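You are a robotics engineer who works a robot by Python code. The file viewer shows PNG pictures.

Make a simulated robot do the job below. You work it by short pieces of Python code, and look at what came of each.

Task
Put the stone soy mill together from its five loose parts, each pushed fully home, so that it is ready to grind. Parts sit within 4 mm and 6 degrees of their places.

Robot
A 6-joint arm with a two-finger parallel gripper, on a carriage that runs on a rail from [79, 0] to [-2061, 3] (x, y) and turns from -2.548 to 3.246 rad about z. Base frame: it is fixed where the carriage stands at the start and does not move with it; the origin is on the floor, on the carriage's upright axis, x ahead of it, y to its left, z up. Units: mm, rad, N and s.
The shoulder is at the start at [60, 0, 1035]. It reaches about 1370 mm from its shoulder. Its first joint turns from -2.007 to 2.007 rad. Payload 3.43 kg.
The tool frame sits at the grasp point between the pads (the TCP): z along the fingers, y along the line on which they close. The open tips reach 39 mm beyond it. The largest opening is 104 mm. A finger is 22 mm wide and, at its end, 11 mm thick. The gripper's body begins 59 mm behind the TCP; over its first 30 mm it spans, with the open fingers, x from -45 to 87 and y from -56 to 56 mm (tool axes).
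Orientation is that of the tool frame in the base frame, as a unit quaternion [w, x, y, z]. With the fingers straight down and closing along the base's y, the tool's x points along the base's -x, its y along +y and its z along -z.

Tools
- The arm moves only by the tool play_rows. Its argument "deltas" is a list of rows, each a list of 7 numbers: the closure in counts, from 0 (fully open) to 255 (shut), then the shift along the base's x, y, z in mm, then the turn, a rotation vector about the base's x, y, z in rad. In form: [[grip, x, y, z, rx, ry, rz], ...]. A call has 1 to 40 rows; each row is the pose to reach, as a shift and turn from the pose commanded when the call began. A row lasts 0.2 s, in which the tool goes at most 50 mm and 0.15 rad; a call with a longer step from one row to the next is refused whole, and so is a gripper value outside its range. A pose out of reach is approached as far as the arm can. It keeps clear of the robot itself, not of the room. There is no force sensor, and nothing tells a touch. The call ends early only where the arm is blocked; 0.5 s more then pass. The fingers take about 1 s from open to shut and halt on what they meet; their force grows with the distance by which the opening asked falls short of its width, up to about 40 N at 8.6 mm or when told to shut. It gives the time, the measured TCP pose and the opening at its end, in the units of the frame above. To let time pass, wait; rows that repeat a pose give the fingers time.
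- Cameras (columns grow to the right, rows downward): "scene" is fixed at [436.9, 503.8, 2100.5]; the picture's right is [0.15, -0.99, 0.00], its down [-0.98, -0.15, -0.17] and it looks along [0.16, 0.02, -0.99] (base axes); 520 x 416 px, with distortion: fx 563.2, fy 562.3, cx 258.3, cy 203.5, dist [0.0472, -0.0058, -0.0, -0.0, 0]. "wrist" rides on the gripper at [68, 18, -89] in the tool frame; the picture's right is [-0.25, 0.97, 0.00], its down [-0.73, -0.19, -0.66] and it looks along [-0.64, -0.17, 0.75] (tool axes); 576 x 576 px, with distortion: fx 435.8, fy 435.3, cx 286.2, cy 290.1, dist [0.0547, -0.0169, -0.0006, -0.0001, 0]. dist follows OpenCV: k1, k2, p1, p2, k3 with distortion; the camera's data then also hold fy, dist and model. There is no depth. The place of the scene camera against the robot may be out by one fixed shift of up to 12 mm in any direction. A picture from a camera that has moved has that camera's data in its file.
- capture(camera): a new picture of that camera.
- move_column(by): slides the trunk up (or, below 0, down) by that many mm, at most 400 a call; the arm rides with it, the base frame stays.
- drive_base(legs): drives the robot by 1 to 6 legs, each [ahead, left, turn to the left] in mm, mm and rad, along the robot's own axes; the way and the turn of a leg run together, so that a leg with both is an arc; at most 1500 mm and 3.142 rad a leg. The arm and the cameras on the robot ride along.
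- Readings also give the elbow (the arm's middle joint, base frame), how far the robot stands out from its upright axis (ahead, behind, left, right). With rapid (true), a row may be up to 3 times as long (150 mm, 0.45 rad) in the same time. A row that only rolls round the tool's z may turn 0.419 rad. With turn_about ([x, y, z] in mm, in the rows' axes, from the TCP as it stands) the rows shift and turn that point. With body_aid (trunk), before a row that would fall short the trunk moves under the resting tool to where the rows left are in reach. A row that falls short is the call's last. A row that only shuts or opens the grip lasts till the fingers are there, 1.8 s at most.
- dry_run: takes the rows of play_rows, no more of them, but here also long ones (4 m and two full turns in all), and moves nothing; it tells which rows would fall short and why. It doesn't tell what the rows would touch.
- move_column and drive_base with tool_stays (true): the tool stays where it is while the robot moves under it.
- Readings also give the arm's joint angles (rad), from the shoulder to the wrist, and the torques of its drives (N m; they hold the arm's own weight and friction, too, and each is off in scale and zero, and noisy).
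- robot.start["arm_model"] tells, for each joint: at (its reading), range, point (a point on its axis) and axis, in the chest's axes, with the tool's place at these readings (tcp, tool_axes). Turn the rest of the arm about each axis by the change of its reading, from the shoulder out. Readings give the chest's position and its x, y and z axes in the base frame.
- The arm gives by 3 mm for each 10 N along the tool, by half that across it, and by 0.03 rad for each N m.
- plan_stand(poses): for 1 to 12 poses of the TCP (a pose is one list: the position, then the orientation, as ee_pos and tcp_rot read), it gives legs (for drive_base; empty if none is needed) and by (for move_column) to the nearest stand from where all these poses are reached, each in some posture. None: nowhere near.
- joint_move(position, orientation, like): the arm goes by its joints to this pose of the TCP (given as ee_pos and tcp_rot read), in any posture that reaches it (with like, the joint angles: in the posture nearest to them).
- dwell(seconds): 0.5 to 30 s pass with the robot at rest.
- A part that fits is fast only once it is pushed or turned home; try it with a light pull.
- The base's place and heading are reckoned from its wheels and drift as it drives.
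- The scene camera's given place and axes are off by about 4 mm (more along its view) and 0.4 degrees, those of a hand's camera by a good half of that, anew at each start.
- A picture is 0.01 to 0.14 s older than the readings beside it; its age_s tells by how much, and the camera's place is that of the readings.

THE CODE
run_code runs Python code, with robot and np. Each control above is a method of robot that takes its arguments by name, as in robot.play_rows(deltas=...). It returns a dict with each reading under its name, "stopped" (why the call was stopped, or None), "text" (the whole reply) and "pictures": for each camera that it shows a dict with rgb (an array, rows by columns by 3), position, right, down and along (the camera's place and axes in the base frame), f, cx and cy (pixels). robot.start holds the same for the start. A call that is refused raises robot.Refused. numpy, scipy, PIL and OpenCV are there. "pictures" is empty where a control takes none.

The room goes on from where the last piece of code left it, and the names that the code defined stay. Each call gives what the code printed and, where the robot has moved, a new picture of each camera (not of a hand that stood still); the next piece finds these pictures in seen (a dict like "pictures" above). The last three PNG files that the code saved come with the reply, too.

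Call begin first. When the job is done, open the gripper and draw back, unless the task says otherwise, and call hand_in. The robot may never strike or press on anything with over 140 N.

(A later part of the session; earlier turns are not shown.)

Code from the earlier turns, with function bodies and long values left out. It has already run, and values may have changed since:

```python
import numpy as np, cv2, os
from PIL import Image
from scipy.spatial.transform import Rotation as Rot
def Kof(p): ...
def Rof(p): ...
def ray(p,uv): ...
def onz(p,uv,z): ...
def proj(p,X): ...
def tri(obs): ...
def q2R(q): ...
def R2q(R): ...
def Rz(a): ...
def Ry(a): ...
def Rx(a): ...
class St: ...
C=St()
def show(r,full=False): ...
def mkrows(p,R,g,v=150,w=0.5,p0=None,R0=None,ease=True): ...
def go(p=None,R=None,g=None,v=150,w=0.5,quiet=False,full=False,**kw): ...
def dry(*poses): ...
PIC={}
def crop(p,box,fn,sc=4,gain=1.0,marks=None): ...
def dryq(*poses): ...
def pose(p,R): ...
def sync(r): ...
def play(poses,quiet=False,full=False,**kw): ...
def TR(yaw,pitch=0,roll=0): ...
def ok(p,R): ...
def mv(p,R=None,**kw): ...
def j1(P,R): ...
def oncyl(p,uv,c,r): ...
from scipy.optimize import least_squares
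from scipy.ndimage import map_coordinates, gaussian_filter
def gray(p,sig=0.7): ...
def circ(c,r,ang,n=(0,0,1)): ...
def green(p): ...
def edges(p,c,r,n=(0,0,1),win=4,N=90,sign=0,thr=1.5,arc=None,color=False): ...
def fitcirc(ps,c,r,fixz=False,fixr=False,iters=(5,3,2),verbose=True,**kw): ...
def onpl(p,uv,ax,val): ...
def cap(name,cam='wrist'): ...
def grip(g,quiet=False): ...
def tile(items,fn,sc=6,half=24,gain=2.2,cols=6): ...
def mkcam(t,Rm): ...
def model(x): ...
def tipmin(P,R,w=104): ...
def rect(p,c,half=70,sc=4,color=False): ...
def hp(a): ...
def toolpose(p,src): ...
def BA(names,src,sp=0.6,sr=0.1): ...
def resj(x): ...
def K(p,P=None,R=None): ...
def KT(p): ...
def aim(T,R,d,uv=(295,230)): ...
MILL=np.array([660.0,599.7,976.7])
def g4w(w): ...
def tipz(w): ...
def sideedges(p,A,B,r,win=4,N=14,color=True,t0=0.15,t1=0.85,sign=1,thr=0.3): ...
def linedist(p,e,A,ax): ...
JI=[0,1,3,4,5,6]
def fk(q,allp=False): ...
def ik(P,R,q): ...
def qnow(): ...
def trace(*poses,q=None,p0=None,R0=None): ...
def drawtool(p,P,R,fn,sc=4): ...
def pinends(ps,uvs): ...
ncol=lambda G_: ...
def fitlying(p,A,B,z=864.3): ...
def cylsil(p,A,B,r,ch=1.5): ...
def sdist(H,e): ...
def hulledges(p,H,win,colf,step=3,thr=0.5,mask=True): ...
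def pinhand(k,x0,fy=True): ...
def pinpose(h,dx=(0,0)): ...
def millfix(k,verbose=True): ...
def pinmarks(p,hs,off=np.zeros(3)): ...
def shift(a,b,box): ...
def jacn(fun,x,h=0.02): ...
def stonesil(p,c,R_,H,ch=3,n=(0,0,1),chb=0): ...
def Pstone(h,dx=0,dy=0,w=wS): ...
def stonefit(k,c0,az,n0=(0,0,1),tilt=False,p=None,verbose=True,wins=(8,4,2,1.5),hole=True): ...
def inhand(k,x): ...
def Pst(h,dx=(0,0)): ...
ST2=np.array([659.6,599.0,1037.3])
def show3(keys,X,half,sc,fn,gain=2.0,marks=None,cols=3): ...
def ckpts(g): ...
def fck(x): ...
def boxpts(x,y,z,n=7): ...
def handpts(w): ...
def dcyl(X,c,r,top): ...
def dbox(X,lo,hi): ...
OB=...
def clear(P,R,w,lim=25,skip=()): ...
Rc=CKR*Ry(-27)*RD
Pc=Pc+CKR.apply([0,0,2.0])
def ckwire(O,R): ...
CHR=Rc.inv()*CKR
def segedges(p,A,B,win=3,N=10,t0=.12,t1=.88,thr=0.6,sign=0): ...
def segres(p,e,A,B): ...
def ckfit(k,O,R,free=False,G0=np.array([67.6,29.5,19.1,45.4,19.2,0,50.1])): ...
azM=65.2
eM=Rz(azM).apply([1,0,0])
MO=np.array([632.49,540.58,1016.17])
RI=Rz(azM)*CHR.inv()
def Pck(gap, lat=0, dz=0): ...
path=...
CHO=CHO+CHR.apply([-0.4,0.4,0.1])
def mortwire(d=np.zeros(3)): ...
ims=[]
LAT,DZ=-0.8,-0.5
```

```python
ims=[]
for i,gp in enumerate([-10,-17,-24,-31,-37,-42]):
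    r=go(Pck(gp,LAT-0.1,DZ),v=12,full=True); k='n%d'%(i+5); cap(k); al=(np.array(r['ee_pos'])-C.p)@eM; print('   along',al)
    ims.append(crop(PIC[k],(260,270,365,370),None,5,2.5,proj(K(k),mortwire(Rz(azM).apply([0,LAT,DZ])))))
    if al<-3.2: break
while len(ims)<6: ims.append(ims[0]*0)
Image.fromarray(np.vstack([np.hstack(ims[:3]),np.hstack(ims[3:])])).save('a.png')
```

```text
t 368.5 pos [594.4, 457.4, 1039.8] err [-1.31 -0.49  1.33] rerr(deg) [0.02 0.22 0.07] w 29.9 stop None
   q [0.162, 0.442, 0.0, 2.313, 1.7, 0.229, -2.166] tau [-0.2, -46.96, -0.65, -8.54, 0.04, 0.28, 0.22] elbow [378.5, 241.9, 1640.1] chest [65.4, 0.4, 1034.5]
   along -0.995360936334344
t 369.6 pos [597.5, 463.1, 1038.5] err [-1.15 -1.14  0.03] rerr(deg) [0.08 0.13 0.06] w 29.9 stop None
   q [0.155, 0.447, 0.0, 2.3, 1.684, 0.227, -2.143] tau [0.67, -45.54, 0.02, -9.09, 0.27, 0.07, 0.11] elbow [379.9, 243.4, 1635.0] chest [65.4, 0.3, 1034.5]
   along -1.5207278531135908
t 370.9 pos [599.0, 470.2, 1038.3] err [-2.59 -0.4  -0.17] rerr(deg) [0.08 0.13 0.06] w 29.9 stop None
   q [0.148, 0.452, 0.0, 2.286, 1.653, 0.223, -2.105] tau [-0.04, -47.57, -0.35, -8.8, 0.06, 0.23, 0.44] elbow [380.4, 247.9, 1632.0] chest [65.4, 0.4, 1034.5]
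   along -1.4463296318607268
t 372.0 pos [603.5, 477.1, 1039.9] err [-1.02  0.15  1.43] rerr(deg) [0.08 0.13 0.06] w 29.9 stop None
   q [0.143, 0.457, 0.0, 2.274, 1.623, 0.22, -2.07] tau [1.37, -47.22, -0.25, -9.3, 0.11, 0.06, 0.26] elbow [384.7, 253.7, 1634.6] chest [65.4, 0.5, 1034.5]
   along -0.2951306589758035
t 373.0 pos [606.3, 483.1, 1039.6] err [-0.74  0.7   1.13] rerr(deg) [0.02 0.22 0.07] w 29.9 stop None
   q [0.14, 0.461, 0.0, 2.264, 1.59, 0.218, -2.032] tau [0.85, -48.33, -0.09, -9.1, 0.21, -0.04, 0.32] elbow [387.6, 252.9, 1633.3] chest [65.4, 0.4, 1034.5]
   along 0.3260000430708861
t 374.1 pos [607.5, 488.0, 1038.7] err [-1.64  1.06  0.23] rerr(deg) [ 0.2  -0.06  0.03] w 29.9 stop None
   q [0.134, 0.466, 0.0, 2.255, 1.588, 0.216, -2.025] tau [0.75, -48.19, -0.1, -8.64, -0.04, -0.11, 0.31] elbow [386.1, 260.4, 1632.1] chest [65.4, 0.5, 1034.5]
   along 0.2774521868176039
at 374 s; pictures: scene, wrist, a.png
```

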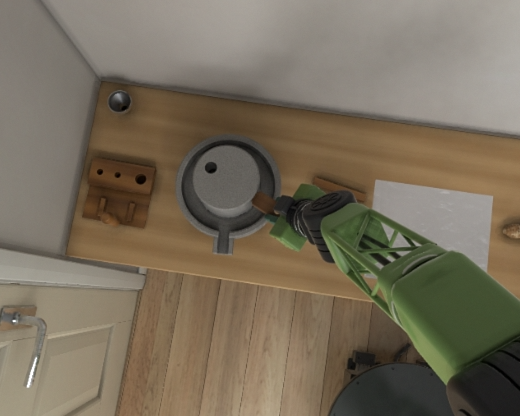

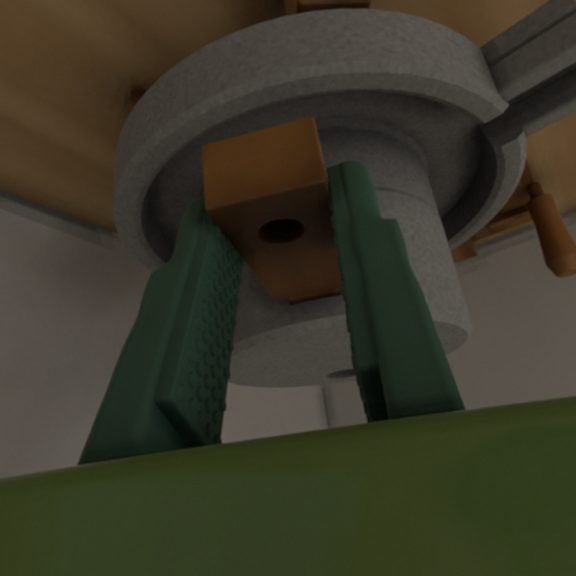

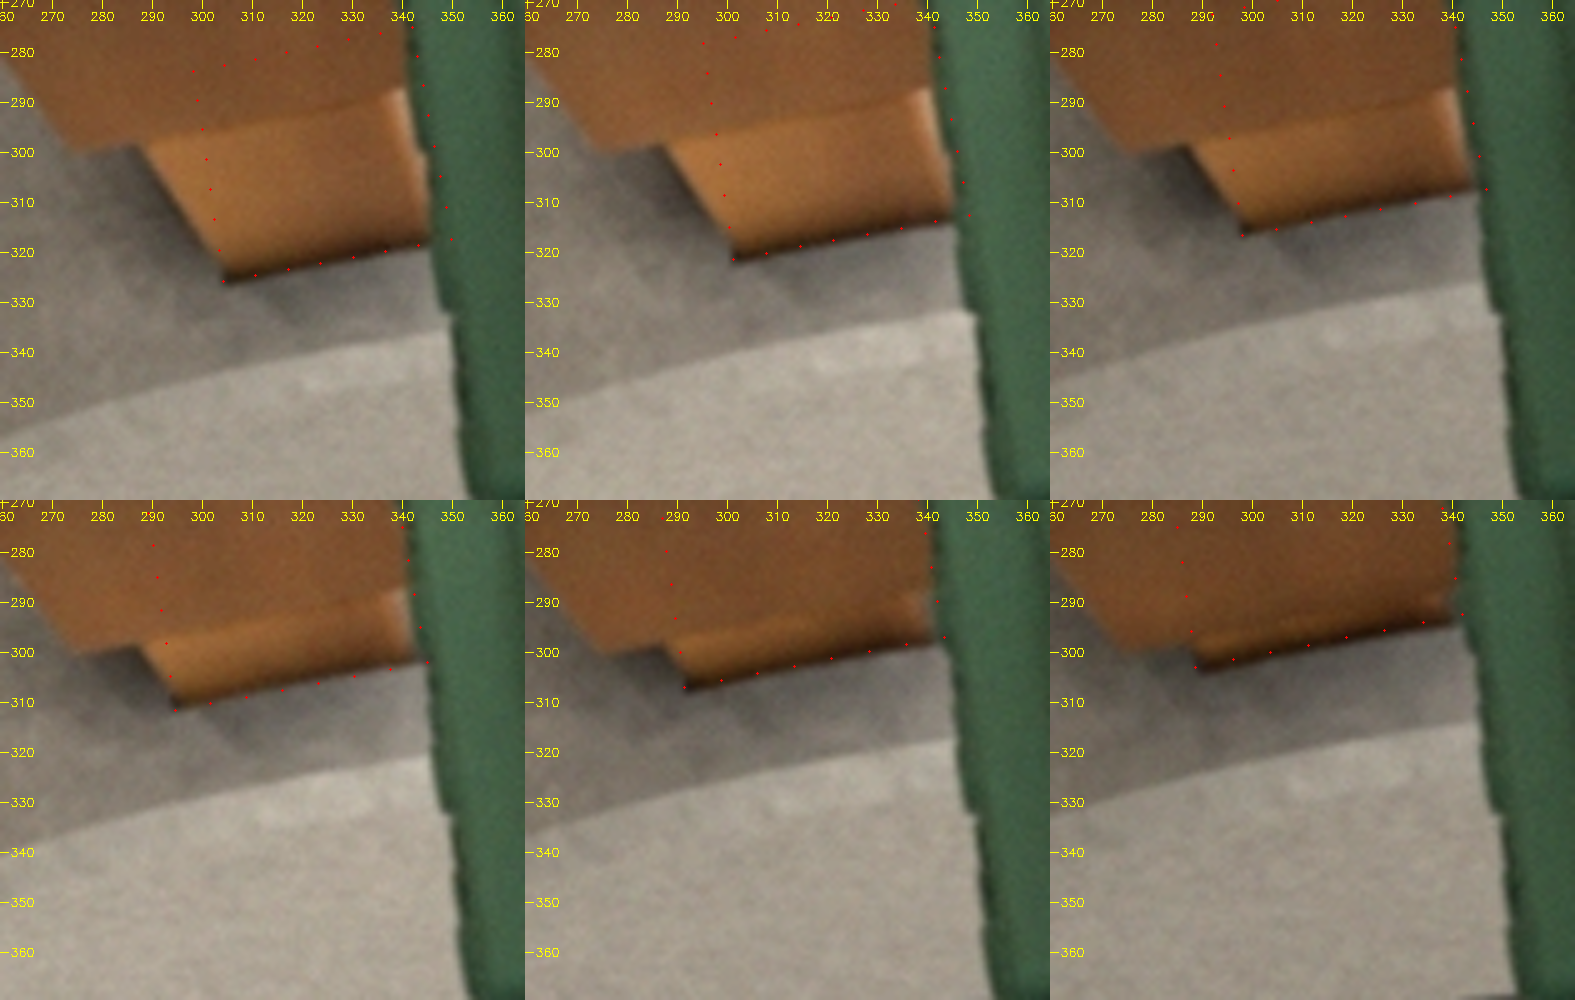

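```python
def force(r,r0):
    q=np.array(r['joint angles'])[JI]; p,R,ps,axs=fk(q,True); J=np.cross(axs,p-ps)/1000
    dt=np.array(r['joint torques'])[JI]-np.array(r0['joint torques'])[JI]; W=1/np.array([.6,1.,.6,.15,.2,1e3])
    return np.linalg.lstsq(J*W[:,None],dt*W,rcond=None)[0]
r0=C.last; ims=[]
for i,gp in enumerate([-44.5,-46,-47.5,-49,-50.5]):
    r=go(Pck(gp,LAT-0.1,DZ),v=6,full=True); k='o%d'%i; cap(k); al=(np.array(r['ee_pos'])-C.p)@eM; Fz=force(r,r0); print('   along',al,'force',Rz(-azM).apply(Fz),'bg shift',shift('o0',k,(330,10,470,100)),'crank shift',shift('o0',k,(240,205,320,255)))
    ims.append(crop(PIC[k],(260,270,365,340),None,5,2.5))
    if Fz@eM>22: break
while len(ims)<6: ims.append(ims[0]*0)
Image.fromarray(np.vstack([np.hstack(ims[:3]),np.hstack(ims[3:])])).save('a.png')
```

```text
t 375.0 pos [609.1, 488.7, 1038.9] err [-1.08 -0.51  0.43] rerr(deg) [0.11 0.02 0.14] w 29.9 stop None
   q [0.134, 0.466, 0.0, 2.251, 1.569, 0.216, -2.005] tau [0.79, -48.12, -0.46, -9.12, 0.26, 0.19, 0.22] elbow [387.3, 257.8, 1632.3] chest [65.4, 0.3, 1034.5]
   along -0.9159802462954739 force [1.35 0.1  0.22] bg shift [-0.  0.] crank shift [-0. -0.]
t 375.6 pos [608.9, 488.8, 1039.0] err [-1.91 -1.77  0.53] rerr(deg) [ 0.08  0.17 -0.1 ] w 29.9 stop None
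   q [0.133, 0.466, 0.0, 2.25, 1.56, 0.215, -1.995] tau [-1.4, -47.77, 0.31, -12.22, 0.53, 0.83, -0.01] elbow [385.4, 259.5, 1630.2] chest [65.3, 0.1, 1034.5]
   along -2.4090929149314784 force [ 8.    0.79 -0.26] bg shift [ 0.28 -0.06] crank shift [ 0.06 -0.08]
t 376.2 pos [608.9, 489.7, 1040.7] err [-2.54 -2.23  2.23] rerr(deg) [ 0.08  0.17 -0.1 ] w 29.9 stop None
   q [0.131, 0.466, 0.0, 2.248, 1.55, 0.213, -1.983] tau [-1.93, -46.78, -0.61, -13.14, 0.62, 0.89, 0.19] elbow [383.0, 257.4, 1630.8] chest [65.2, 0.1, 1034.5]
   along -3.0920931842518398 force [10.54  0.52 -1.74] bg shift [-0.13 -0.9 ] crank shift [-0.01  0.05]
t 376.9 pos [608.7, 492.6, 1040.8] err [-3.37 -0.69  2.33] rerr(deg) [0.14 0.04 0.04] w 29.9 stop None
   q [0.129, 0.468, 0.0, 2.244, 1.552, 0.213, -1.983] tau [-2.71, -46.96, -0.22, -14.03, 0.27, 0.79, 0.46] elbow [383.0, 257.4, 1630.8] chest [65.2, -0.0, 1034.5]
   along -2.0434289129955383 force [11.49  0.55 -1.75] bg shift [-0.45 -6.75] crank shift [-0.03  0.09]
t 377.3 pos [608.8, 492.8, 1040.8] err [-3.9  -1.85  2.33] rerr(deg) [0.08 0.13 0.06] w 29.9 stop None
   q [0.129, 0.468, 0.0, 2.244, 1.546, 0.213, -1.977] tau [-2.54, -47.34, -0.76, -14.2, 0.8, 1.19, -0.03] elbow [383.0, 257.4, 1630.8] chest [65.2, -0.1, 1034.5]
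   along -3.319928209044497 force [12.4   0.94 -0.8 ] bg shift [-0.08 -7.84] crank shift [-0.14 -0.11]
at 377 s; pictures: scene, wrist, a.png
```

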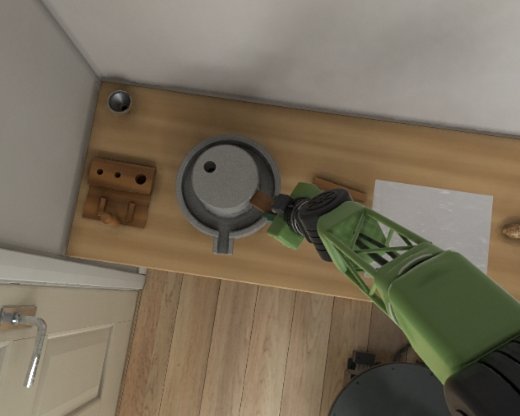

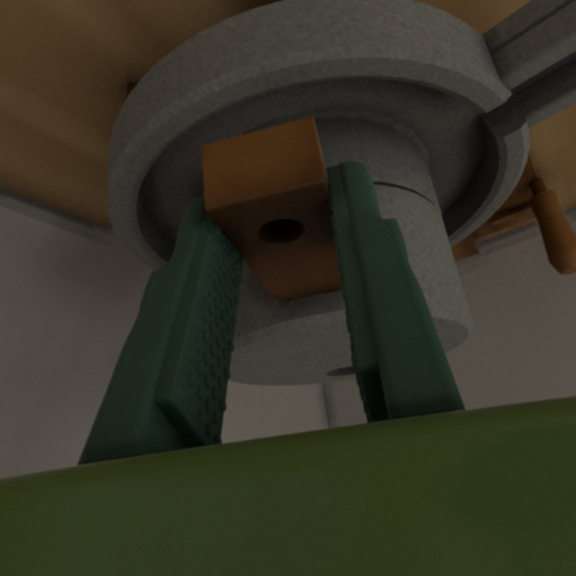

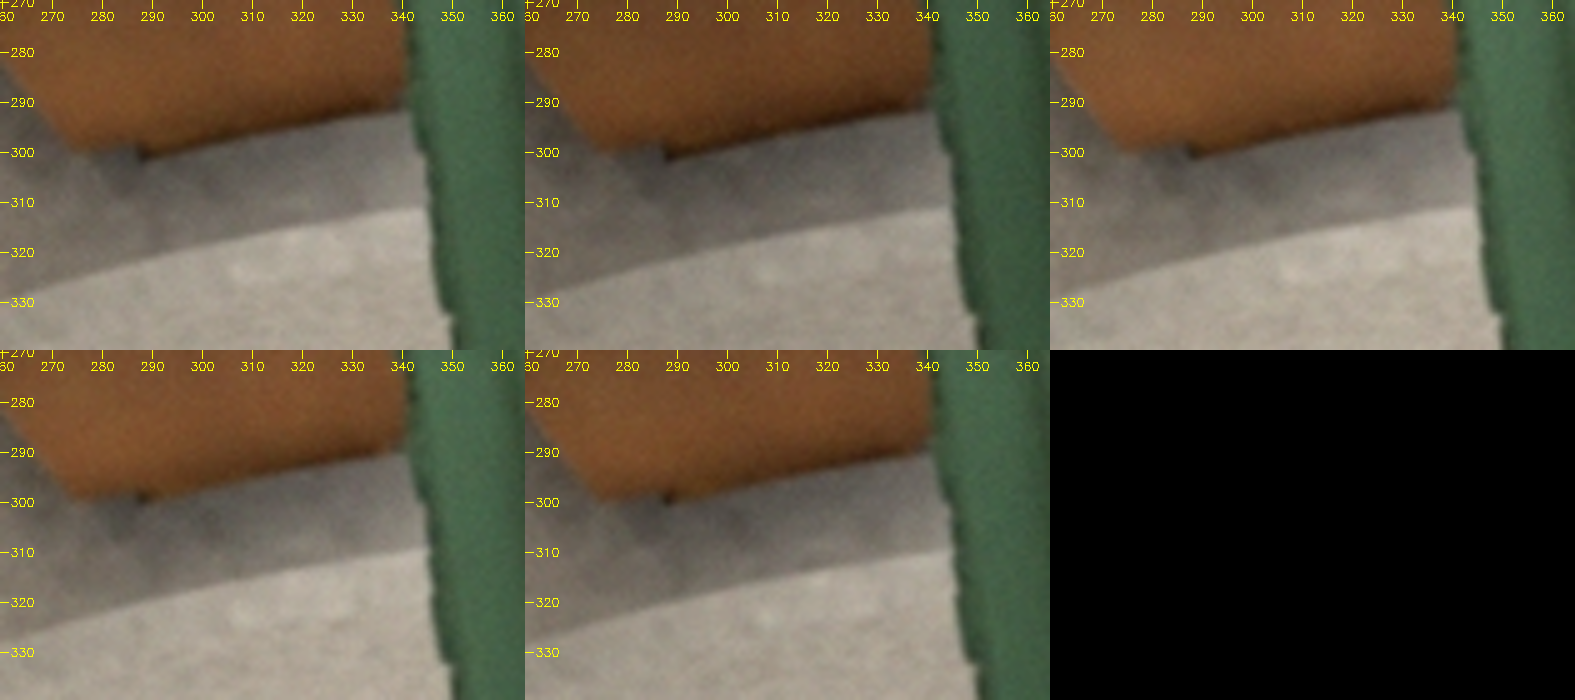

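```python
ims=[]
for i,gp in enumerate([-47,-45,-43.5]):
    r=go(Pck(gp,LAT-0.1,DZ),v=6,full=True); k='o%d'%(i+5); cap(k); al=(np.array(r['ee_pos'])-C.p)@eM; Fz=force(r,r0); print('   along',al,'force',Rz(-azM).apply(Fz),'bg shift',shift('o0',k,(330,10,470,100)),'stone shift',shift('o4',k,(245,310,340,385)))
    ims.append(crop(PIC[k],(260,270,365,340),None,5,2.5))
Image.fromarray(np.hstack(ims)).save('a.png')
```

```text
t 378.2 pos [608.9, 492.7, 1040.7] err [-2.33  1.22  2.23] rerr(deg) [-0.03  0.09 -0.02] w 29.9 stop None
   q [0.131, 0.468, 0.0, 2.244, 1.545, 0.213, -1.976] tau [-0.87, -47.62, -1.03, -11.51, 0.33, 0.48, 0.27] elbow [383.0, 257.4, 1630.8] chest [65.4, 0.2, 1034.5]
   along 0.13123925134680642 force [ 6.32  0.27 -0.65] bg shift [-0.03 -7.8 ] stone shift [0.16 0.96]
t 379.1 pos [609.1, 490.5, 1040.7] err [-1.29  0.84  2.23] rerr(deg) [-0.01  0.21  0.17] w 29.9 stop None
   q [0.133, 0.468, 0.0, 2.248, 1.562, 0.216, -1.997] tau [0.22, -48.14, -0.35, -8.32, 0.21, 0.02, 0.15] elbow [384.7, 259.4, 1629.4] chest [65.4, 0.4, 1034.5]
   along 0.21801921506370117 force [ 0.38  0.63 -0.2 ] bg shift [ 0.68 -5.5 ] stone shift [0.81 1.52]
t 379.9 pos [609.0, 487.7, 1039.7] err [-0.77 -0.6   1.23] rerr(deg) [0.23 0.1  0.07] w 29.9 stop None
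   q [0.133, 0.466, 0.0, 2.251, 1.578, 0.215, -2.009] tau [0.62, -47.71, -0.16, -8.68, 0.05, 0.25, 0.07] elbow [387.3, 259.3, 1631.8] chest [65.4, 0.3, 1034.5]
   along -0.8657029330729715 force [ 0.78  0.68 -0.31] bg shift [ 0.27 -0.73] stone shift [1.39 3.6 ]
at 380 s; pictures: scene, wrist, a.png
```

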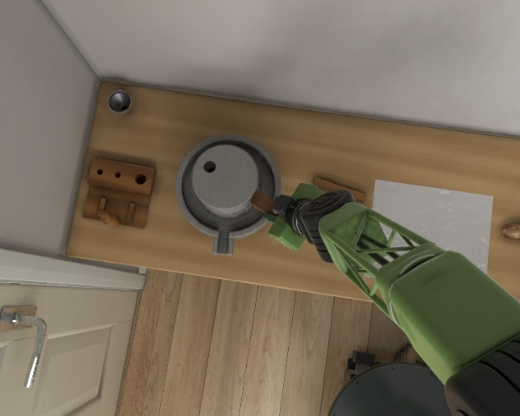

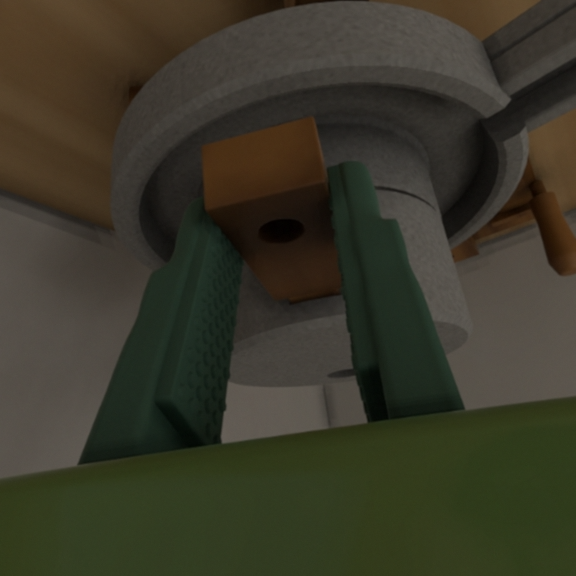

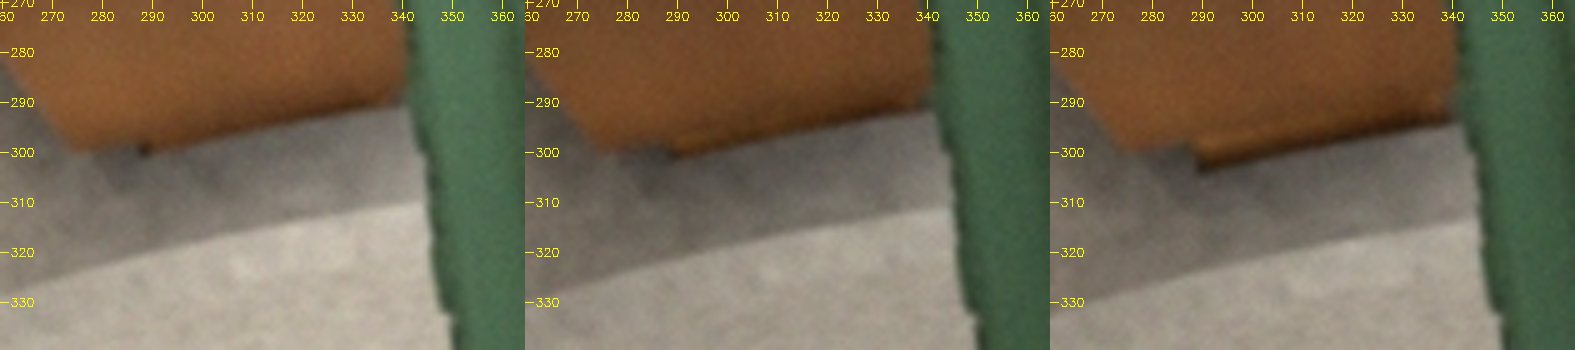

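```python
r=go(Pck(-49.5,LAT-0.1,DZ-0.3),v=6,full=True); print(Rz(-azM).apply(force(r,r0))); cap('o8')
r=go(Pck(-47.5,LAT-0.1,DZ-0.3),v=6,full=True); print(Rz(-azM).apply(force(r,r0)))
P_=C.p.copy(); play([(P_,RI,g4w(w)) for w in (22,27,31,35,40,44,44,44)]); cap('o9')
go(P_-RI.apply([0,0,35]),v=25); go(C.p+[0,0,50],g=0,v=60); 
CH=ST2+1.5*eM-(64.2+50.2)*eM; CH[2]=1025.5
for i,(yw,pt,d,uv) in enumerate([(60,8,215,(280,130)),(0,5,215,(290,170)),(130,5,215,(290,170))]):
    R=TR(yw,pt); P=aim((CH+ST2)/2 if i else CH+25*eM,R,d,uv); print(P,j1(P,R),clear(P,R,104))
    if i==2: mv([640,550,1125],TR(65,5))
    mv(P,R); cap('a%d'%i)
Image.fromarray(np.hstack([crop(PIC[k],(60,0,520,400),None,1,2.0) for k in ['a0','a1','a2']])).save('a.png')
for k in ['a0','a1','a2']: stonefit(k,ST2+1.5*eM,azM); fitcirc([K(k)],CH,6.35,sign=1,fixz=True,iters=(8,4,2))
```

```text
t 381.3 pos [610.5, 490.5, 1038.7] err [-1.78 -3.25  0.53] rerr(deg) [0.07 0.09 0.21] w 29.9 stop None
   q [0.131, 0.469, 0.0, 2.244, 1.539, 0.215, -1.972] tau [-0.91, -48.99, -0.26, -12.69, 0.54, 0.75, 0.37] elbow [387.1, 260.4, 1630.9] chest [65.2, -0.0, 1034.5]
[7.45 0.3  1.6 ]
t 381.9 pos [610.2, 490.6, 1038.7] err [-1.24 -1.33  0.53] rerr(deg) [0.08 0.13 0.06] w 29.9 stop None
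   q [0.131, 0.468, 0.0, 2.246, 1.55, 0.213, -1.981] tau [-0.25, -49.87, -0.79, -11.61, -0.06, 0.45, 0.56] elbow [388.2, 258.0, 1628.4] chest [65.4, 0.2, 1034.5]
[3.71 0.4  2.81]
t 384.1 pos [610.1, 491.3, 1039.3] err [-1.34 -0.63  1.13] rerr(deg) [-0.01  0.21  0.17] w 43.9 stop None
t 386.1 pos [603.4, 476.1, 1070.4] err [-1.38 -1.41  1.04] rerr(deg) [-0.01  0.21  0.17] w 43.9 stop None
t 387.6 pos [603.5, 477.6, 1119.4] err [-1.28  0.09  0.04] rerr(deg) [-0.01  0.21  0.17] w 104.1 stop None
[ 623.32  527.4  1139.75] (0.025, 802, array([ 638.25,  553.26, 1352.16])) []
t 389.7 pos [621.7, 527.3, 1140.4] err [-1.62 -0.1   0.65] rerr(deg) [-0.09 -0.11 -0.07] w 104.1 stop None
[ 619.69  551.05 1140.35] (0.027, 801, array([ 638.38,  551.05, 1354.03])) []
t 392.6 pos [617.7, 551.3, 1140.3] err [-1.99  0.25 -0.05] rerr(deg) [ 0.1  -0.07 -0.23] w 104.1 stop None
[ 643.83  533.2  1140.35] (0.025, 795, array([ 631.82,  547.52, 1354.03])) []
t 395.6 pos [640.8, 550.4, 1126.3] err [0.8 0.4 1.3] rerr(deg) [0.03 0.05 0.05] w 104.1 stop None
t 398.5 pos [643.1, 532.7, 1140.2] err [-0.73 -0.5  -0.15] rerr(deg) [ 0.03 -0.08 -0.2 ] w 104.1 stop None
  stone [ 660.55  601.73 1037.51] az 65.1 tilt [-0.  0.] n 177 90 mad 0.19
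c [ 611.9   495.92 1025.5 ] D 13.32 n [40] mad 0.03
  stone [ 660.52  601.53 1039.22] az 65.7 tilt [ 0. -0.] n 146 27 mad 0.06
c [ 613.12  495.38 1025.5 ] D 11.20 n [81] mad 0.21
  stone [ 660.53  600.8  1037.98] az 64.8 tilt [-0.  0.] n 146 68 mad 0.08
c [ 612.96  494.8  1025.5 ] D 13.16 n [56] mad 0.06
at 399 s; pictures: scene, wrist, a.png
```

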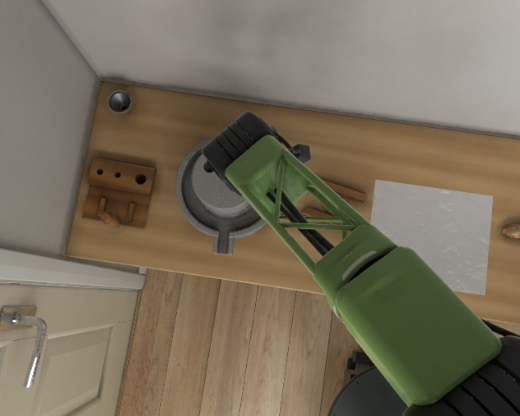

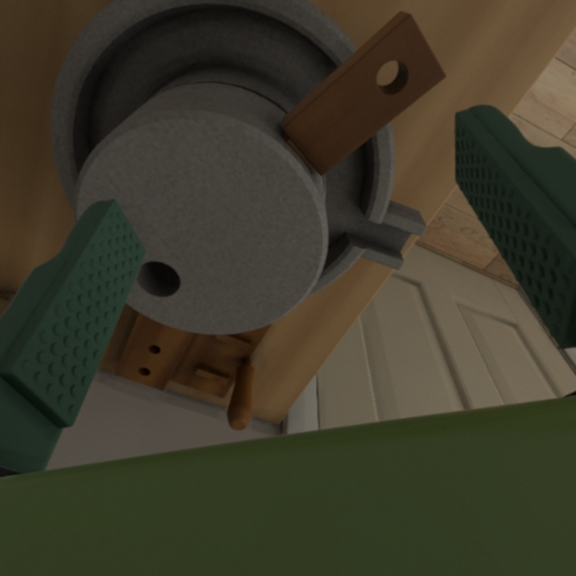

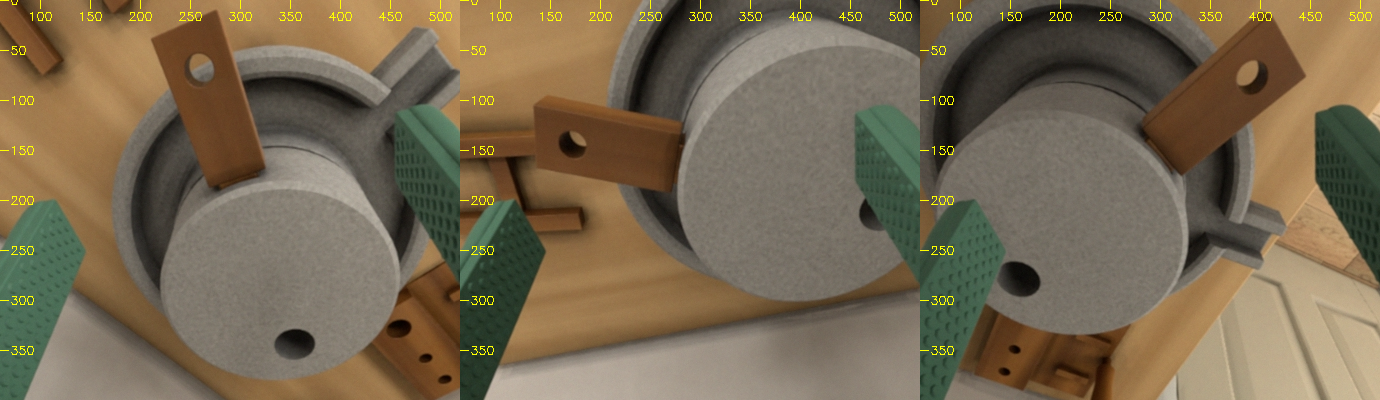

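```python
R=TR(79,25); J0=np.array([660.5,601.4,1026])-65*eM; P=aim(J0,R,165,(290,165)); print(P,clear(P,R,104))
mv([640,550,1140],TR(79,10)); mv(P,R); p=K(cap('a3')); print(p['position'],J0)
xs=stonefit('a3',[660.5,601.4,1037.5],azM); c,r_,_=fitcirc([p],[612.4,495.4,1025.5],6.35,sign=1,iters=(8,4,2),fixr=True); print(np.linalg.norm(c[:2]-xs[:2]))
crop(p,(230,115,350,215),'a.png',8,2.5)
Image.fromarray(np.hstack([crop(PIC[k],(260,275,350,325),None,5,2.8) for k in ['o4','o8','o9']])).save('b.png')
```

```text
[ 639.79  565.26 1084.21] [(6.7, 'fingers', 'stone')]
t 401.0 pos [639.6, 550.3, 1141.6] err [-0.4  0.3  1.6] rerr(deg) [ 0.08  0.17 -0.01] w 104.1 stop None
t 402.3 pos [640.1, 564.3, 1087.3] err [ 0.31 -0.96  3.09] rerr(deg) [ 0.05  0.02 -0.15] w 104.1 stop None
[ 617.9   547.18 1190.22] [ 633.24  542.39 1026.  ]
  stone [ 660.4   601.18 1038.45] az 65.5 tilt [-0. -0.] n 113 57 mad 0.12
Traceback (most recent call last):
  File "code82", line 4, in <module>
    xs=stonefit('a3',[660.5,601.4,1037.5],azM); c,r_,_=fitcirc([p],[612.4,495.4,1025.5],6.35,sign=1,iters=(8,4,2),fixr=True); print(np.linalg.norm(c[:2]-xs[:2]))
                                                       ~~~~~~~^^^^^^^^^^^^^^^^^^^^^^^^^^^^^^^^^^^^^^^^^^^^^^^^^^^^^^^^^^^^^^
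  File "code17", line 34, in fitcirc
    so=least_squares(res,[*c,r],loss='soft_l1',f_scale=0.2); c,r=un(so.x)
  File "code17", line 33, in res
    cc,rr=un(x); return np.concatenate([np.linalg.norm(onz(p,e,cc[2])[:,:2]-cc[:2],axis=1)-rr for p,e in zip(ps,E) if len(e)])
                        ~~~~~~~~~~~~~~^^^^^^^^^^^^^^^^^^^^^^^^^^^^^^^^^^^^^^^^^^^^^^^^^^^^^^^^^^^^^^^^^^^^^^^^^^^^^^^^^^^^^^^^
ValueError: need at least one array to concatenate
at 402 s; pictures: scene, wrist
```

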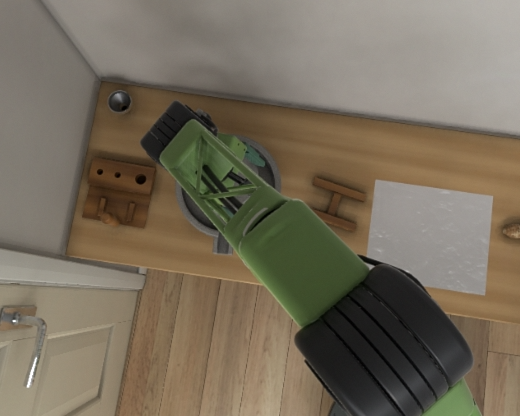

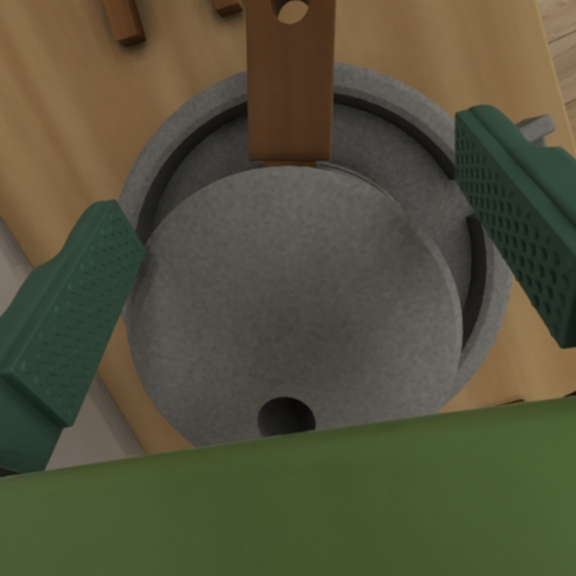

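```python
go(C.p+[0,0,35],v=60)
crop(p,(230,125,350,205),'a.png',8,2.0)
Image.fromarray(np.hstack([crop(PIC[k],(260,275,350,325),None,5,2.8) for k in ['o4','o8','o9']])).save('b.png')
for uv in [(250,160),(290,160),(331,160),(290,166)]: print(uv,Rz(-65.3).apply(onz(p,uv,1026.5)-xs[:3]))
```

```text
t 403.5 pos [639.7, 563.6, 1121.9] err [-0.09 -1.66  2.69] rerr(deg) [ 0.07  0.03 -0.06] w 104.1 stop None
(250, 160) [-66.22 -14.44 -11.95]
(290, 160) [-66.27   0.15 -11.95]
(331, 160) [-66.28  14.83 -11.95]
(290, 166) [-64.21   0.16 -11.95]
at 403 s; pictures: scene, wrist, a.png, b.png
```

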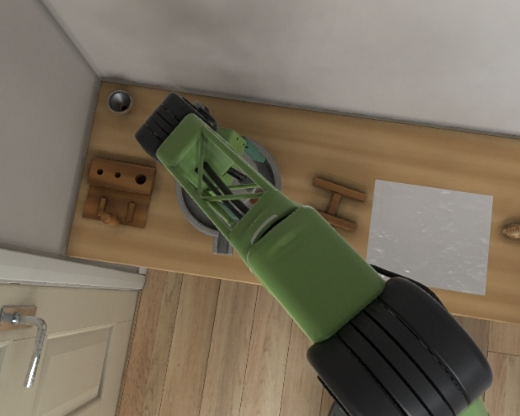

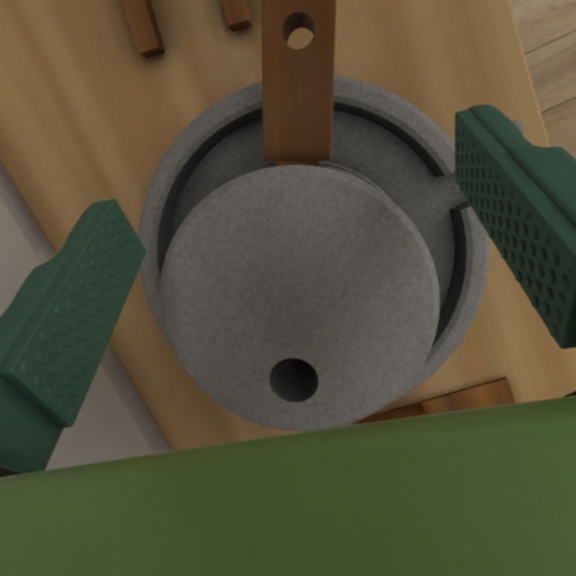

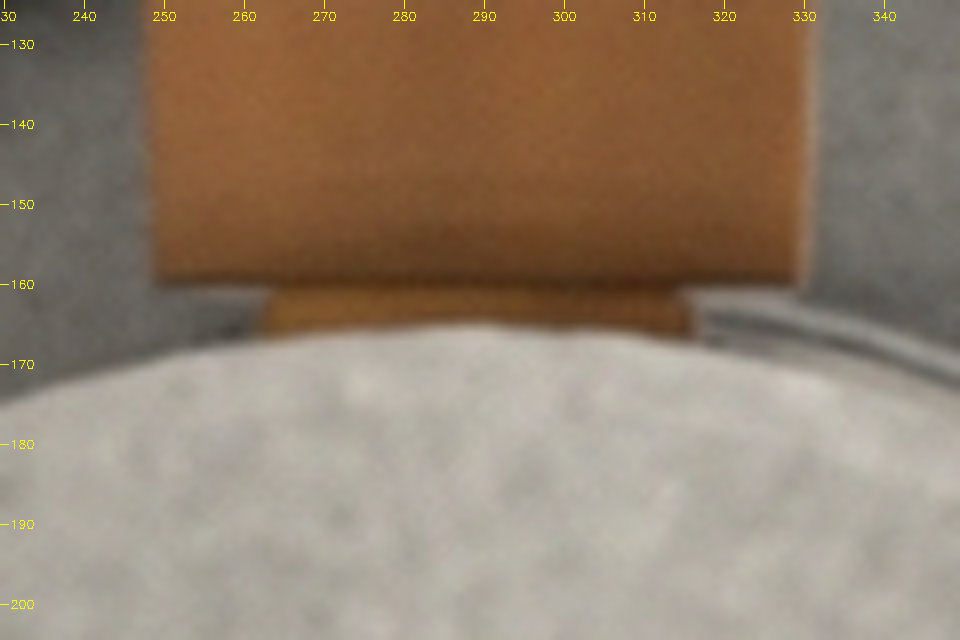

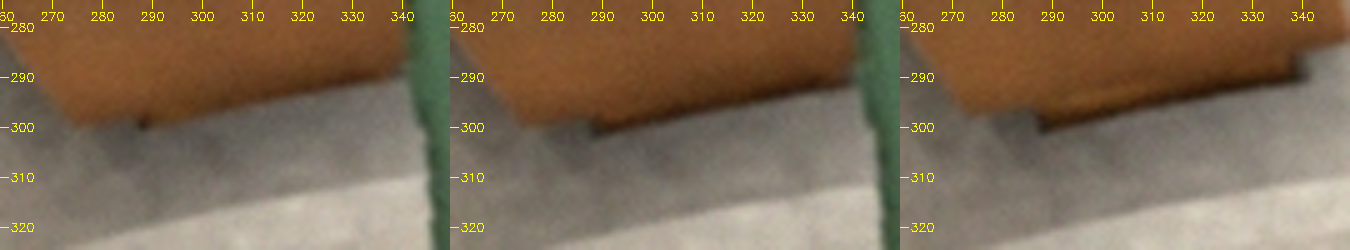

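```python
azM=65.3; eM=Rz(azM).apply([1,0,0]); SC=np.array([660.5,601.4,1037.7]); Rv=TR(azM,0)
def Pend(d): P=SC-(66.4+67.7+10.6-d)*eM; P[2]=1030; return P
mv(Pend(-8)+[0,0,85],Rv,g=255); grip(255,True); go(Pend(-8),v=50); r0=go(Pend(-3),v=8,full=True); cap('b0')
for i,d in enumerate([0,1.5,3,4]):
    r=go(Pend(d),v=6,full=True); Fz=force(r,r0); print('   d',d,'force',Rz(-azM).apply(Fz)); cap('b%d'%(i+1))
    if Fz@eM>12: break
go(Pend(-8),v=15); go(Pend(-8)+[0,0,90],g=0,v=70)
R=TR(79,25); P=aim(J0,R,200,(297,160)); mv(P,R); p=K(cap('a4'))
def gapmeas(k):
    p=K(k); xs=stonefit(k,SC,azM); e=Rz(xs[3]).apply([1,0,0]); c,r_,_=fitcirc([p],np.r_[(xs[:3]-116*e)[:2],xs[2]-12],6.35,sign=1,iters=(8,4,2),fixz=True,arc=(-30,160)); print('hole radius from the stone centre',np.linalg.norm(c[:2]-xs[:2]))
    return xs,c
xs,c=gapmeas('a4'); crop(p,(240,125,360,205),'a.png',8,2.0)
```

```text
t 405.1 pos [595.9, 462.0, 1115.7] err [-0.79 -0.67  0.7 ] rerr(deg) [-0.32  0.07 -0.05] w 0.0 stop None
t 408.4 pos [595.9, 461.6, 1031.2] err [-0.79 -1.07  1.2 ] rerr(deg) [0.07 0.32 0.05] w 0.0 stop None
t 409.8 pos [597.1, 467.3, 1031.5] err [-1.68  0.09  1.5 ] rerr(deg) [0.07 0.32 0.05] w 0.0 stop None
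   q [0.079, 0.503, 0.0, 2.101, 0.009, 0.539, -0.436] tau [0.4, -51.31, -0.12, -9.14, -0.17, 0.05, 0.18] elbow [391.3, 287.8, 1617.4] chest [65.4, 0.4, 1034.5]
t 410.8 pos [598.6, 469.4, 1031.0] err [-1.43 -0.54  1.  ] rerr(deg) [0.07 0.32 0.05] w 0.0 stop None
   q [0.079, 0.506, 0.0, 2.094, 0.009, 0.543, -0.435] tau [0.12, -51.71, -0.4, -9.63, -0.17, -0.1, 0.19] elbow [389.4, 287.1, 1617.1] chest [65.4, 0.4, 1034.5]
   d 0 force [ 0.71 -0.    0.54]
t 411.5 pos [598.9, 469.6, 1031.3] err [-1.76 -1.7   1.3 ] rerr(deg) [0.07 0.32 0.05] w 0.0 stop None
   q [0.079, 0.506, 0.0, 2.093, 0.009, 0.545, -0.435] tau [0.35, -51.23, -0.97, -12.43, 0.08, -1.02, 0.21] elbow [390.7, 289.9, 1615.7] chest [65.3, 0.2, 1034.5]
   d 1.5 force [ 5.09 -1.49  0.18]
t 412.2 pos [600.6, 469.7, 1032.3] err [-0.69 -2.96  2.3 ] rerr(deg) [-0.09  0.35  0.05] w 0.0 stop None
   q [0.077, 0.508, 0.0, 2.091, 0.007, 0.548, -0.433] tau [-1.73, -51.65, -0.23, -14.71, 0.4, -1.98, 0.12] elbow [390.7, 289.9, 1615.7] chest [65.2, -0.0, 1034.5]
   d 3 force [10.17 -0.4   0.39]
t 412.6 pos [600.6, 469.8, 1031.9] err [-1.11 -3.77  1.9 ] rerr(deg) [ 0.01  0.41 -0.05] w 0.0 stop None
   q [0.077, 0.508, 0.0, 2.091, 0.007, 0.55, -0.431] tau [-2.37, -52.05, -0.18, -15.6, 0.47, -2.54, 0.13] elbow [392.5, 290.4, 1615.4] chest [65.2, -0.1, 1034.5]
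   d 4 force [12.47 -0.49  0.36]
t 414.1 pos [596.5, 463.0, 1031.1] err [-0.19  0.33  1.1 ] rerr(deg) [0.13 0.22 0.05] w 0.0 stop None
t 416.1 pos [595.0, 462.8, 1121.8] err [-1.69  0.13  1.8 ] rerr(deg) [0.13 0.22 0.05] w 104.2 stop None
t 417.9 pos [640.1, 567.4, 1120.6] err [-0.1   0.47  1.27] rerr(deg) [ 0.21 -0.14 -0.03] w 104.2 stop None
  stone [ 660.71  601.81 1037.3 ] az 65.0 tilt [-0.  0.] n 172 90 mad 0.22
c [ 612.72  496.65 1025.3 ] D 12.95 n [25] mad 0.03
hole radius from the stone centre 115.58607848643157
at 418 s; pictures: scene, wrist, a.png
```

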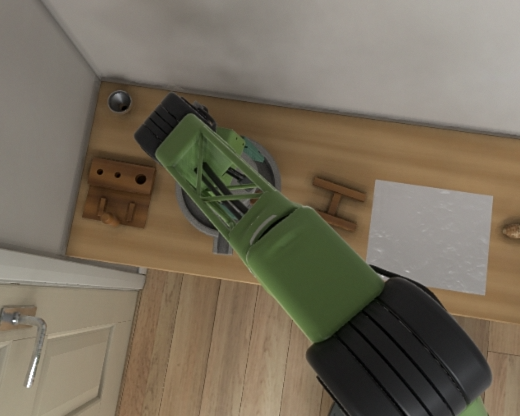

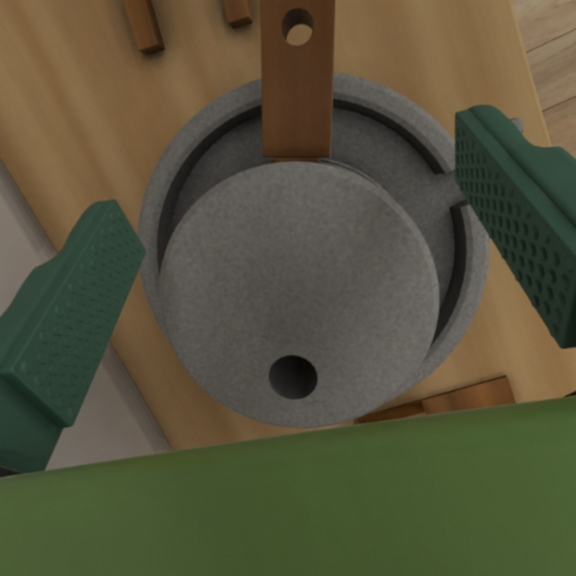

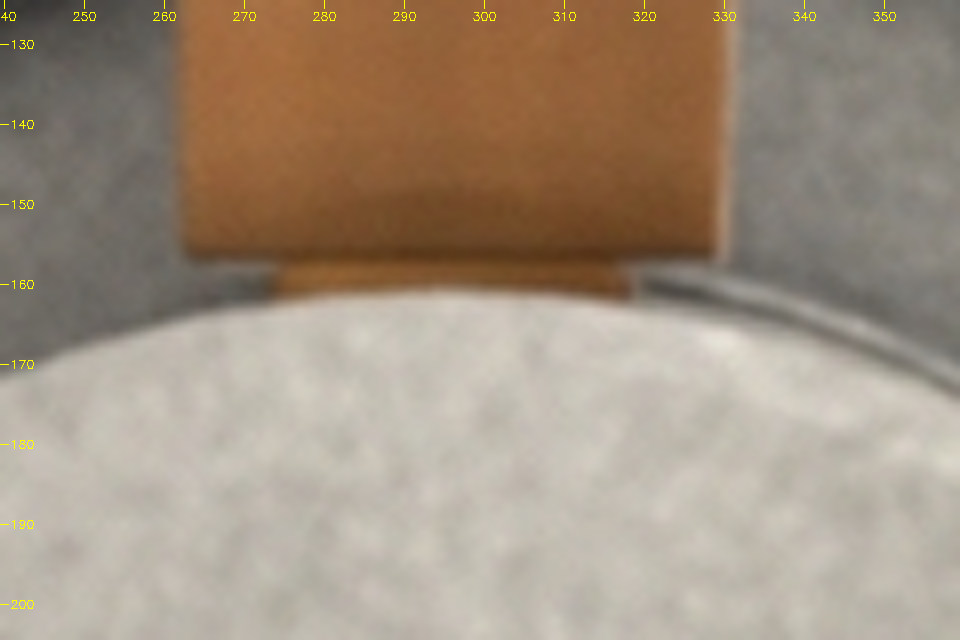

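```python
SC=np.array([660.65,601.7,1037.5])
def Pfar(d): P=SC+(65+10.6-d)*eM; P[2]=1034; return P
mv(Pfar(-8)+[0,0,80],Rv,g=255); grip(255,True); go(Pfar(-8),v=50); r0=go(Pfar(-3),v=8,full=True); cap('b5')
def relpos(k):
    p=K(k); xs=stonefit(k,SC,azM,verbose=False); c,r_,E=fitcirc([p],np.r_[MILL[:2],957.7],109.2,fixz=True,fixr=True,thr=1,iters=(6,3,2),verbose=False); print('   stone',xs[:3],'trough',c,len(E[0]),'rel along',(xs[:3]-c)@eM); return xs,c
relpos('b5')
for i,d in enumerate([1,2.5,3.5,4.5]):
    r=go(Pfar(d),v=6,full=True); Fz=force(r,r0); print('   d',d,'force',Rz(-azM).apply(Fz)); k='b%d'%(i+6); cap(k); relpos(k)
    if abs(Fz@eM)>10.5: break
```

```text
t 419.7 pos [695.6, 677.0, 1114.3] err [ 0.02 -0.65  0.3 ] rerr(deg) [0.1  0.06 0.2 ] w 0.3 stop None
t 422.7 pos [694.0, 677.6, 1035.3] err [-1.58 -0.05  1.3 ] rerr(deg) [0.1  0.06 0.2 ] w 0.3 stop None
t 424.0 pos [692.4, 672.5, 1036.3] err [-1.09 -0.61  2.3 ] rerr(deg) [0.19 0.12 0.2 ] w 0.3 stop None
   q [-0.03, 0.716, 0.0, 1.593, 0.003, 0.829, -0.323] tau [0.89, -66.97, -1.17, -12.97, 0.05, 0.02, 0.18] elbow [440.8, 401.3, 1524.1] chest [65.4, 0.3, 1034.5]
   stone [ 661.09  602.85 1037.28] trough [660.53 600.81 957.7 ] 12 rel along 2.093093464358735
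t 425.2 pos [690.2, 671.6, 1036.3] err [-1.62  2.13  2.3 ] rerr(deg) [ 0.16 -0.03  0.2 ] w 0.3 stop None
   q [-0.03, 0.712, 0.0, 1.6, 0.003, 0.826, -0.323] tau [3.06, -67.92, -0.18, -8.85, -0.54, 1.29, 0.11] elbow [436.2, 398.7, 1526.0] chest [65.6, 0.7, 1034.5]
   d 1 force [-7.42 -0.66  0.02]
   stone [ 660.51  600.62 1037.38] trough [663.26 599.36 957.7 ] 16 rel along -0.0033482012865559637
t 426.1 pos [690.5, 669.9, 1034.9] err [-0.7   1.79  0.9 ] rerr(deg) [ 0.16 -0.03  0.2 ] w 0.3 stop None
   q [-0.03, 0.712, 0.0, 1.602, 0.002, 0.824, -0.323] tau [3.27, -68.17, 0.0, -9.06, -0.55, 1.41, 0.12] elbow [436.6, 397.4, 1528.1] chest [65.5, 0.6, 1034.5]
   d 2.5 force [-7.81 -0.73  0.57]
   stone [ 659.67  599.34 1037.12] trough [661.59 598.5  957.7 ] 15 rel along -0.04257508024969261
t 426.7 pos [690.3, 668.6, 1035.2] err [-0.48  1.4   1.2 ] rerr(deg) [ 0.16 -0.03  0.2 ] w 0.3 stop None
   q [-0.028, 0.71, 0.0, 1.606, 0.002, 0.822, -0.323] tau [2.43, -66.44, -0.64, -8.87, -0.33, 1.41, 0.14] elbow [437.8, 398.6, 1527.2] chest [65.5, 0.5, 1034.5]
   d 3.5 force [-7.15  0.25 -1.08]
   stone [ 659.23  598.44 1037.07] trough [661.76 598.83 957.7 ] 16 rel along -1.4109532388301653
t 426.9 pos [690.3, 668.6, 1035.2] err [-0.06  2.31  1.2 ] rerr(deg) [ 0.16 -0.03  0.2 ] w 0.3 stop None
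   q [-0.028, 0.71, 0.0, 1.606, 0.002, 0.822, -0.325] tau [2.22, -66.49, -0.24, -9.42, -0.3, 1.47, 0.22] elbow [437.8, 398.6, 1527.2] chest [65.5, 0.6, 1034.5]
   d 4.5 force [-6.99  0.44 -0.57]
   stone [ 658.73  597.6  1037.02] trough [661.01 598.31 957.7 ] 15 rel along -1.5889144428644824
at 427 s; pictures: scene, wrist
```

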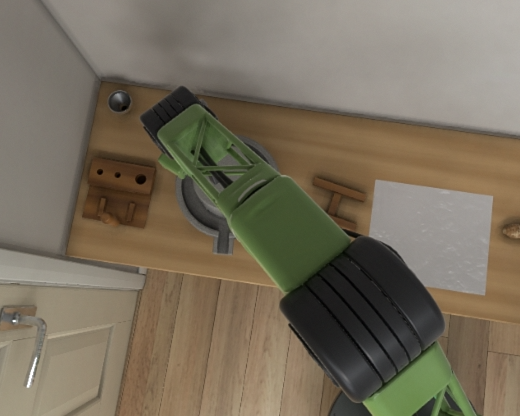

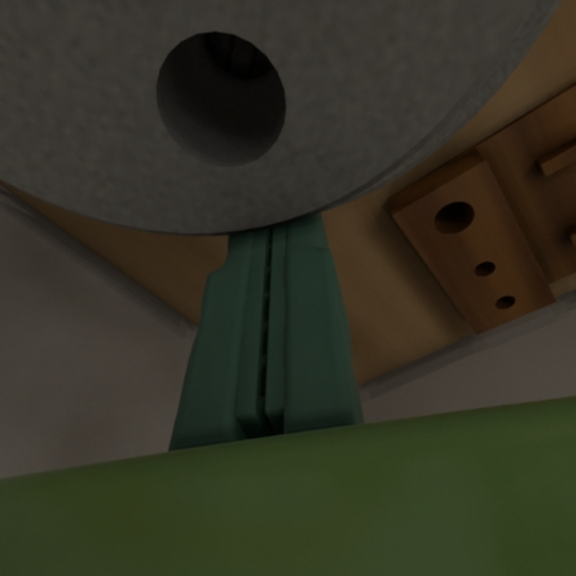

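```python
go(Pfar(-8),v=15); go(Pfar(-8)+[0,0,100],g=0,v=70)
def centring(tag,views=((79,25),(-10,25))):
    out=[]
    for i,(yw,pt) in enumerate(views):
        R=TR(yw,pt); P=aim([660,600,1037],R,235,(290,205)); assert not clear(P,R,104,15), clear(P,R,104,15)
        mv(P,R,quiet=True); k='%s%d'%(tag,i); p=K(cap(k)); xs=stonefit(k,[660,599.7,1037.3],azM,wins=(10,4,2,1.5))
        c,r_,E=fitcirc([p],np.r_[MILL[:2],958.7],95.5,fixz=True,thr=1,sign=1,iters=(6,3,2)); print('   rel',Rz(-azM).apply(xs[:3]-c)[:2]); out.append((xs,c))
    return out
o=centring('e')
p=K('m1'); off=millfix('m1'); c,r_,E=fitcirc([p],np.r_[MILL[:2],958.7],95.5,fixz=True,thr=1,sign=1,iters=(6,3,2)); print('trough inner rim vs lower stone in m1',c-MILL-off)
```

```text
t 428.5 pos [694.5, 677.4, 1034.4] err [-1.08 -0.25  0.4 ] rerr(deg) [0.19 0.12 0.2 ] w 0.3 stop None
t 430.7 pos [694.2, 677.8, 1134.6] err [-1.38  0.15  0.6 ] rerr(deg) [ 0.22 -0.13  0.11] w 103.4 stop None
  stone [ 660.33  599.37 1036.85] az 65.3 tilt [-0.  0.] n 176 90 mad 0.22
c [659.48 599.7  958.7 ] D 191.75 n [75] mad 0.07
   rel [ 0.06 -0.91]
  stone [ 660.89  600.32 1037.78] az 65.1 tilt [-0.  0.] n 179 90 mad 0.19
c [660.59 601.42 958.7 ] D 192.16 n [67] mad 0.05
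   rel [-0.87 -0.73]
m1 cc 0.98 13 mill seen at offset [-0.04  0.49  1.31] [-0.    0.06 -0.04] res 0.08
c [659.82 600.57 958.7 ] D 192.66 n [87] mad 0.03
trough inner rim vs lower stone in m1 [ -0.14   0.38 -19.31]
at 436 s; pictures: scene, wrist
```

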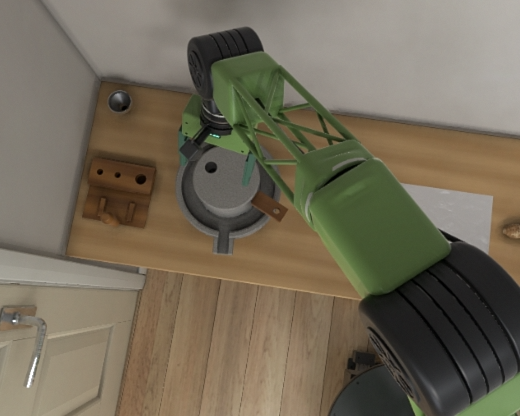

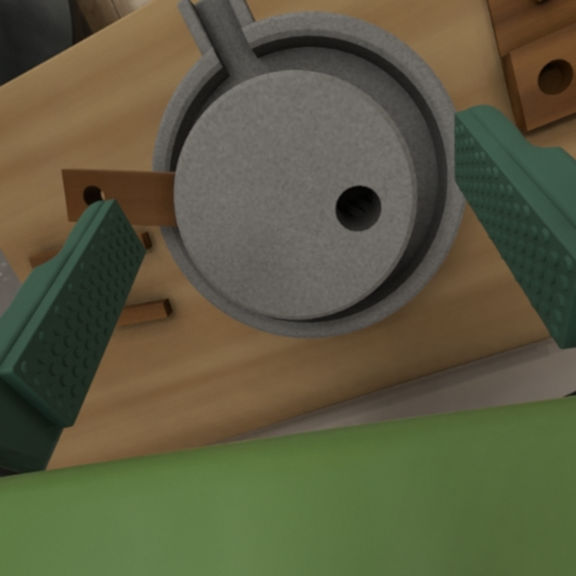

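```python
OB['crank']=lambda X:dbox(Rz(-azM).apply(X-[660,599.7,0]),(-135,-16,1005),(-60,16,1027))
FU=np.array([815,869,890.]); cand=[]
for yw,pt,d,uv in [(55,-25,230,(290,200)),(20,-15,220,(290,180)),(100,-15,220,(290,180)),(50,5,215,(290,150))]:
    R=TR(yw,pt); P=aim(FU,R,d,uv); print(P,j1(P,R)[:2],clear(P,R,104,40),ok(P,R)); cand.append((P,R))
def pathclear(P0,R0,P1,R1,w,lim=20,skip=()):
    m={}
    for p,r,_ in mkrows(P1,R1,0,100,0.4,np.array(P0,float),R0):
        for d,n,k in clear(p,r,w,lim,skip): m[(n,k)]=min(m.get((n,k),99),d)
    return m
def smv(P,R,w=None,lim=10,skip=(),**kw):
    m=pathclear(C.p,C.R,P,R,C.last['width'] if w is None else w,lim,skip)
    if m: print('TOO CLOSE',m); raise RuntimeError('close')
    return mv(P,R,**kw)
```

```text
[757.43 801.04 974.15] (-0.062, 918) [(31.7, 'cam', 'stone')] True
[757.76 853.36 987.57] (-0.133, 1005) [(15.5, 'fingers', 'side'), (26.2, 'body', 'side'), (31.4, 'block', 'side'), (34.8, 'wrist', 'side')] True
[820.47 809.92 987.57] (0.012, 1027) [(-19.8, 'wrist', 'back'), (-14.2, 'fingers', 'back'), (-9.2, 'body', 'back'), (6.9, 'flange', 'back'), (11.9, 'block', 'back'), (36.1, 'cam', 'back')] True
[ 808.98  863.67 1001.98] (-0.073, 1113) [(-11.8, 'wrist', 'back'), (-8.2, 'wrist', 'side'), (-1.5, 'block', 'back'), (0.8, 'body', 'back'), (2.6, 'block', 'side'), (5.4, 'fingers', 'back'), (8.6, 'body', 'side'), (16.6, 'flange', 'back'), (16.8, 'fingers', 'side'), (19.5, 'flange', 'side')] True
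at 436 s; pictures: scene, wrist
```

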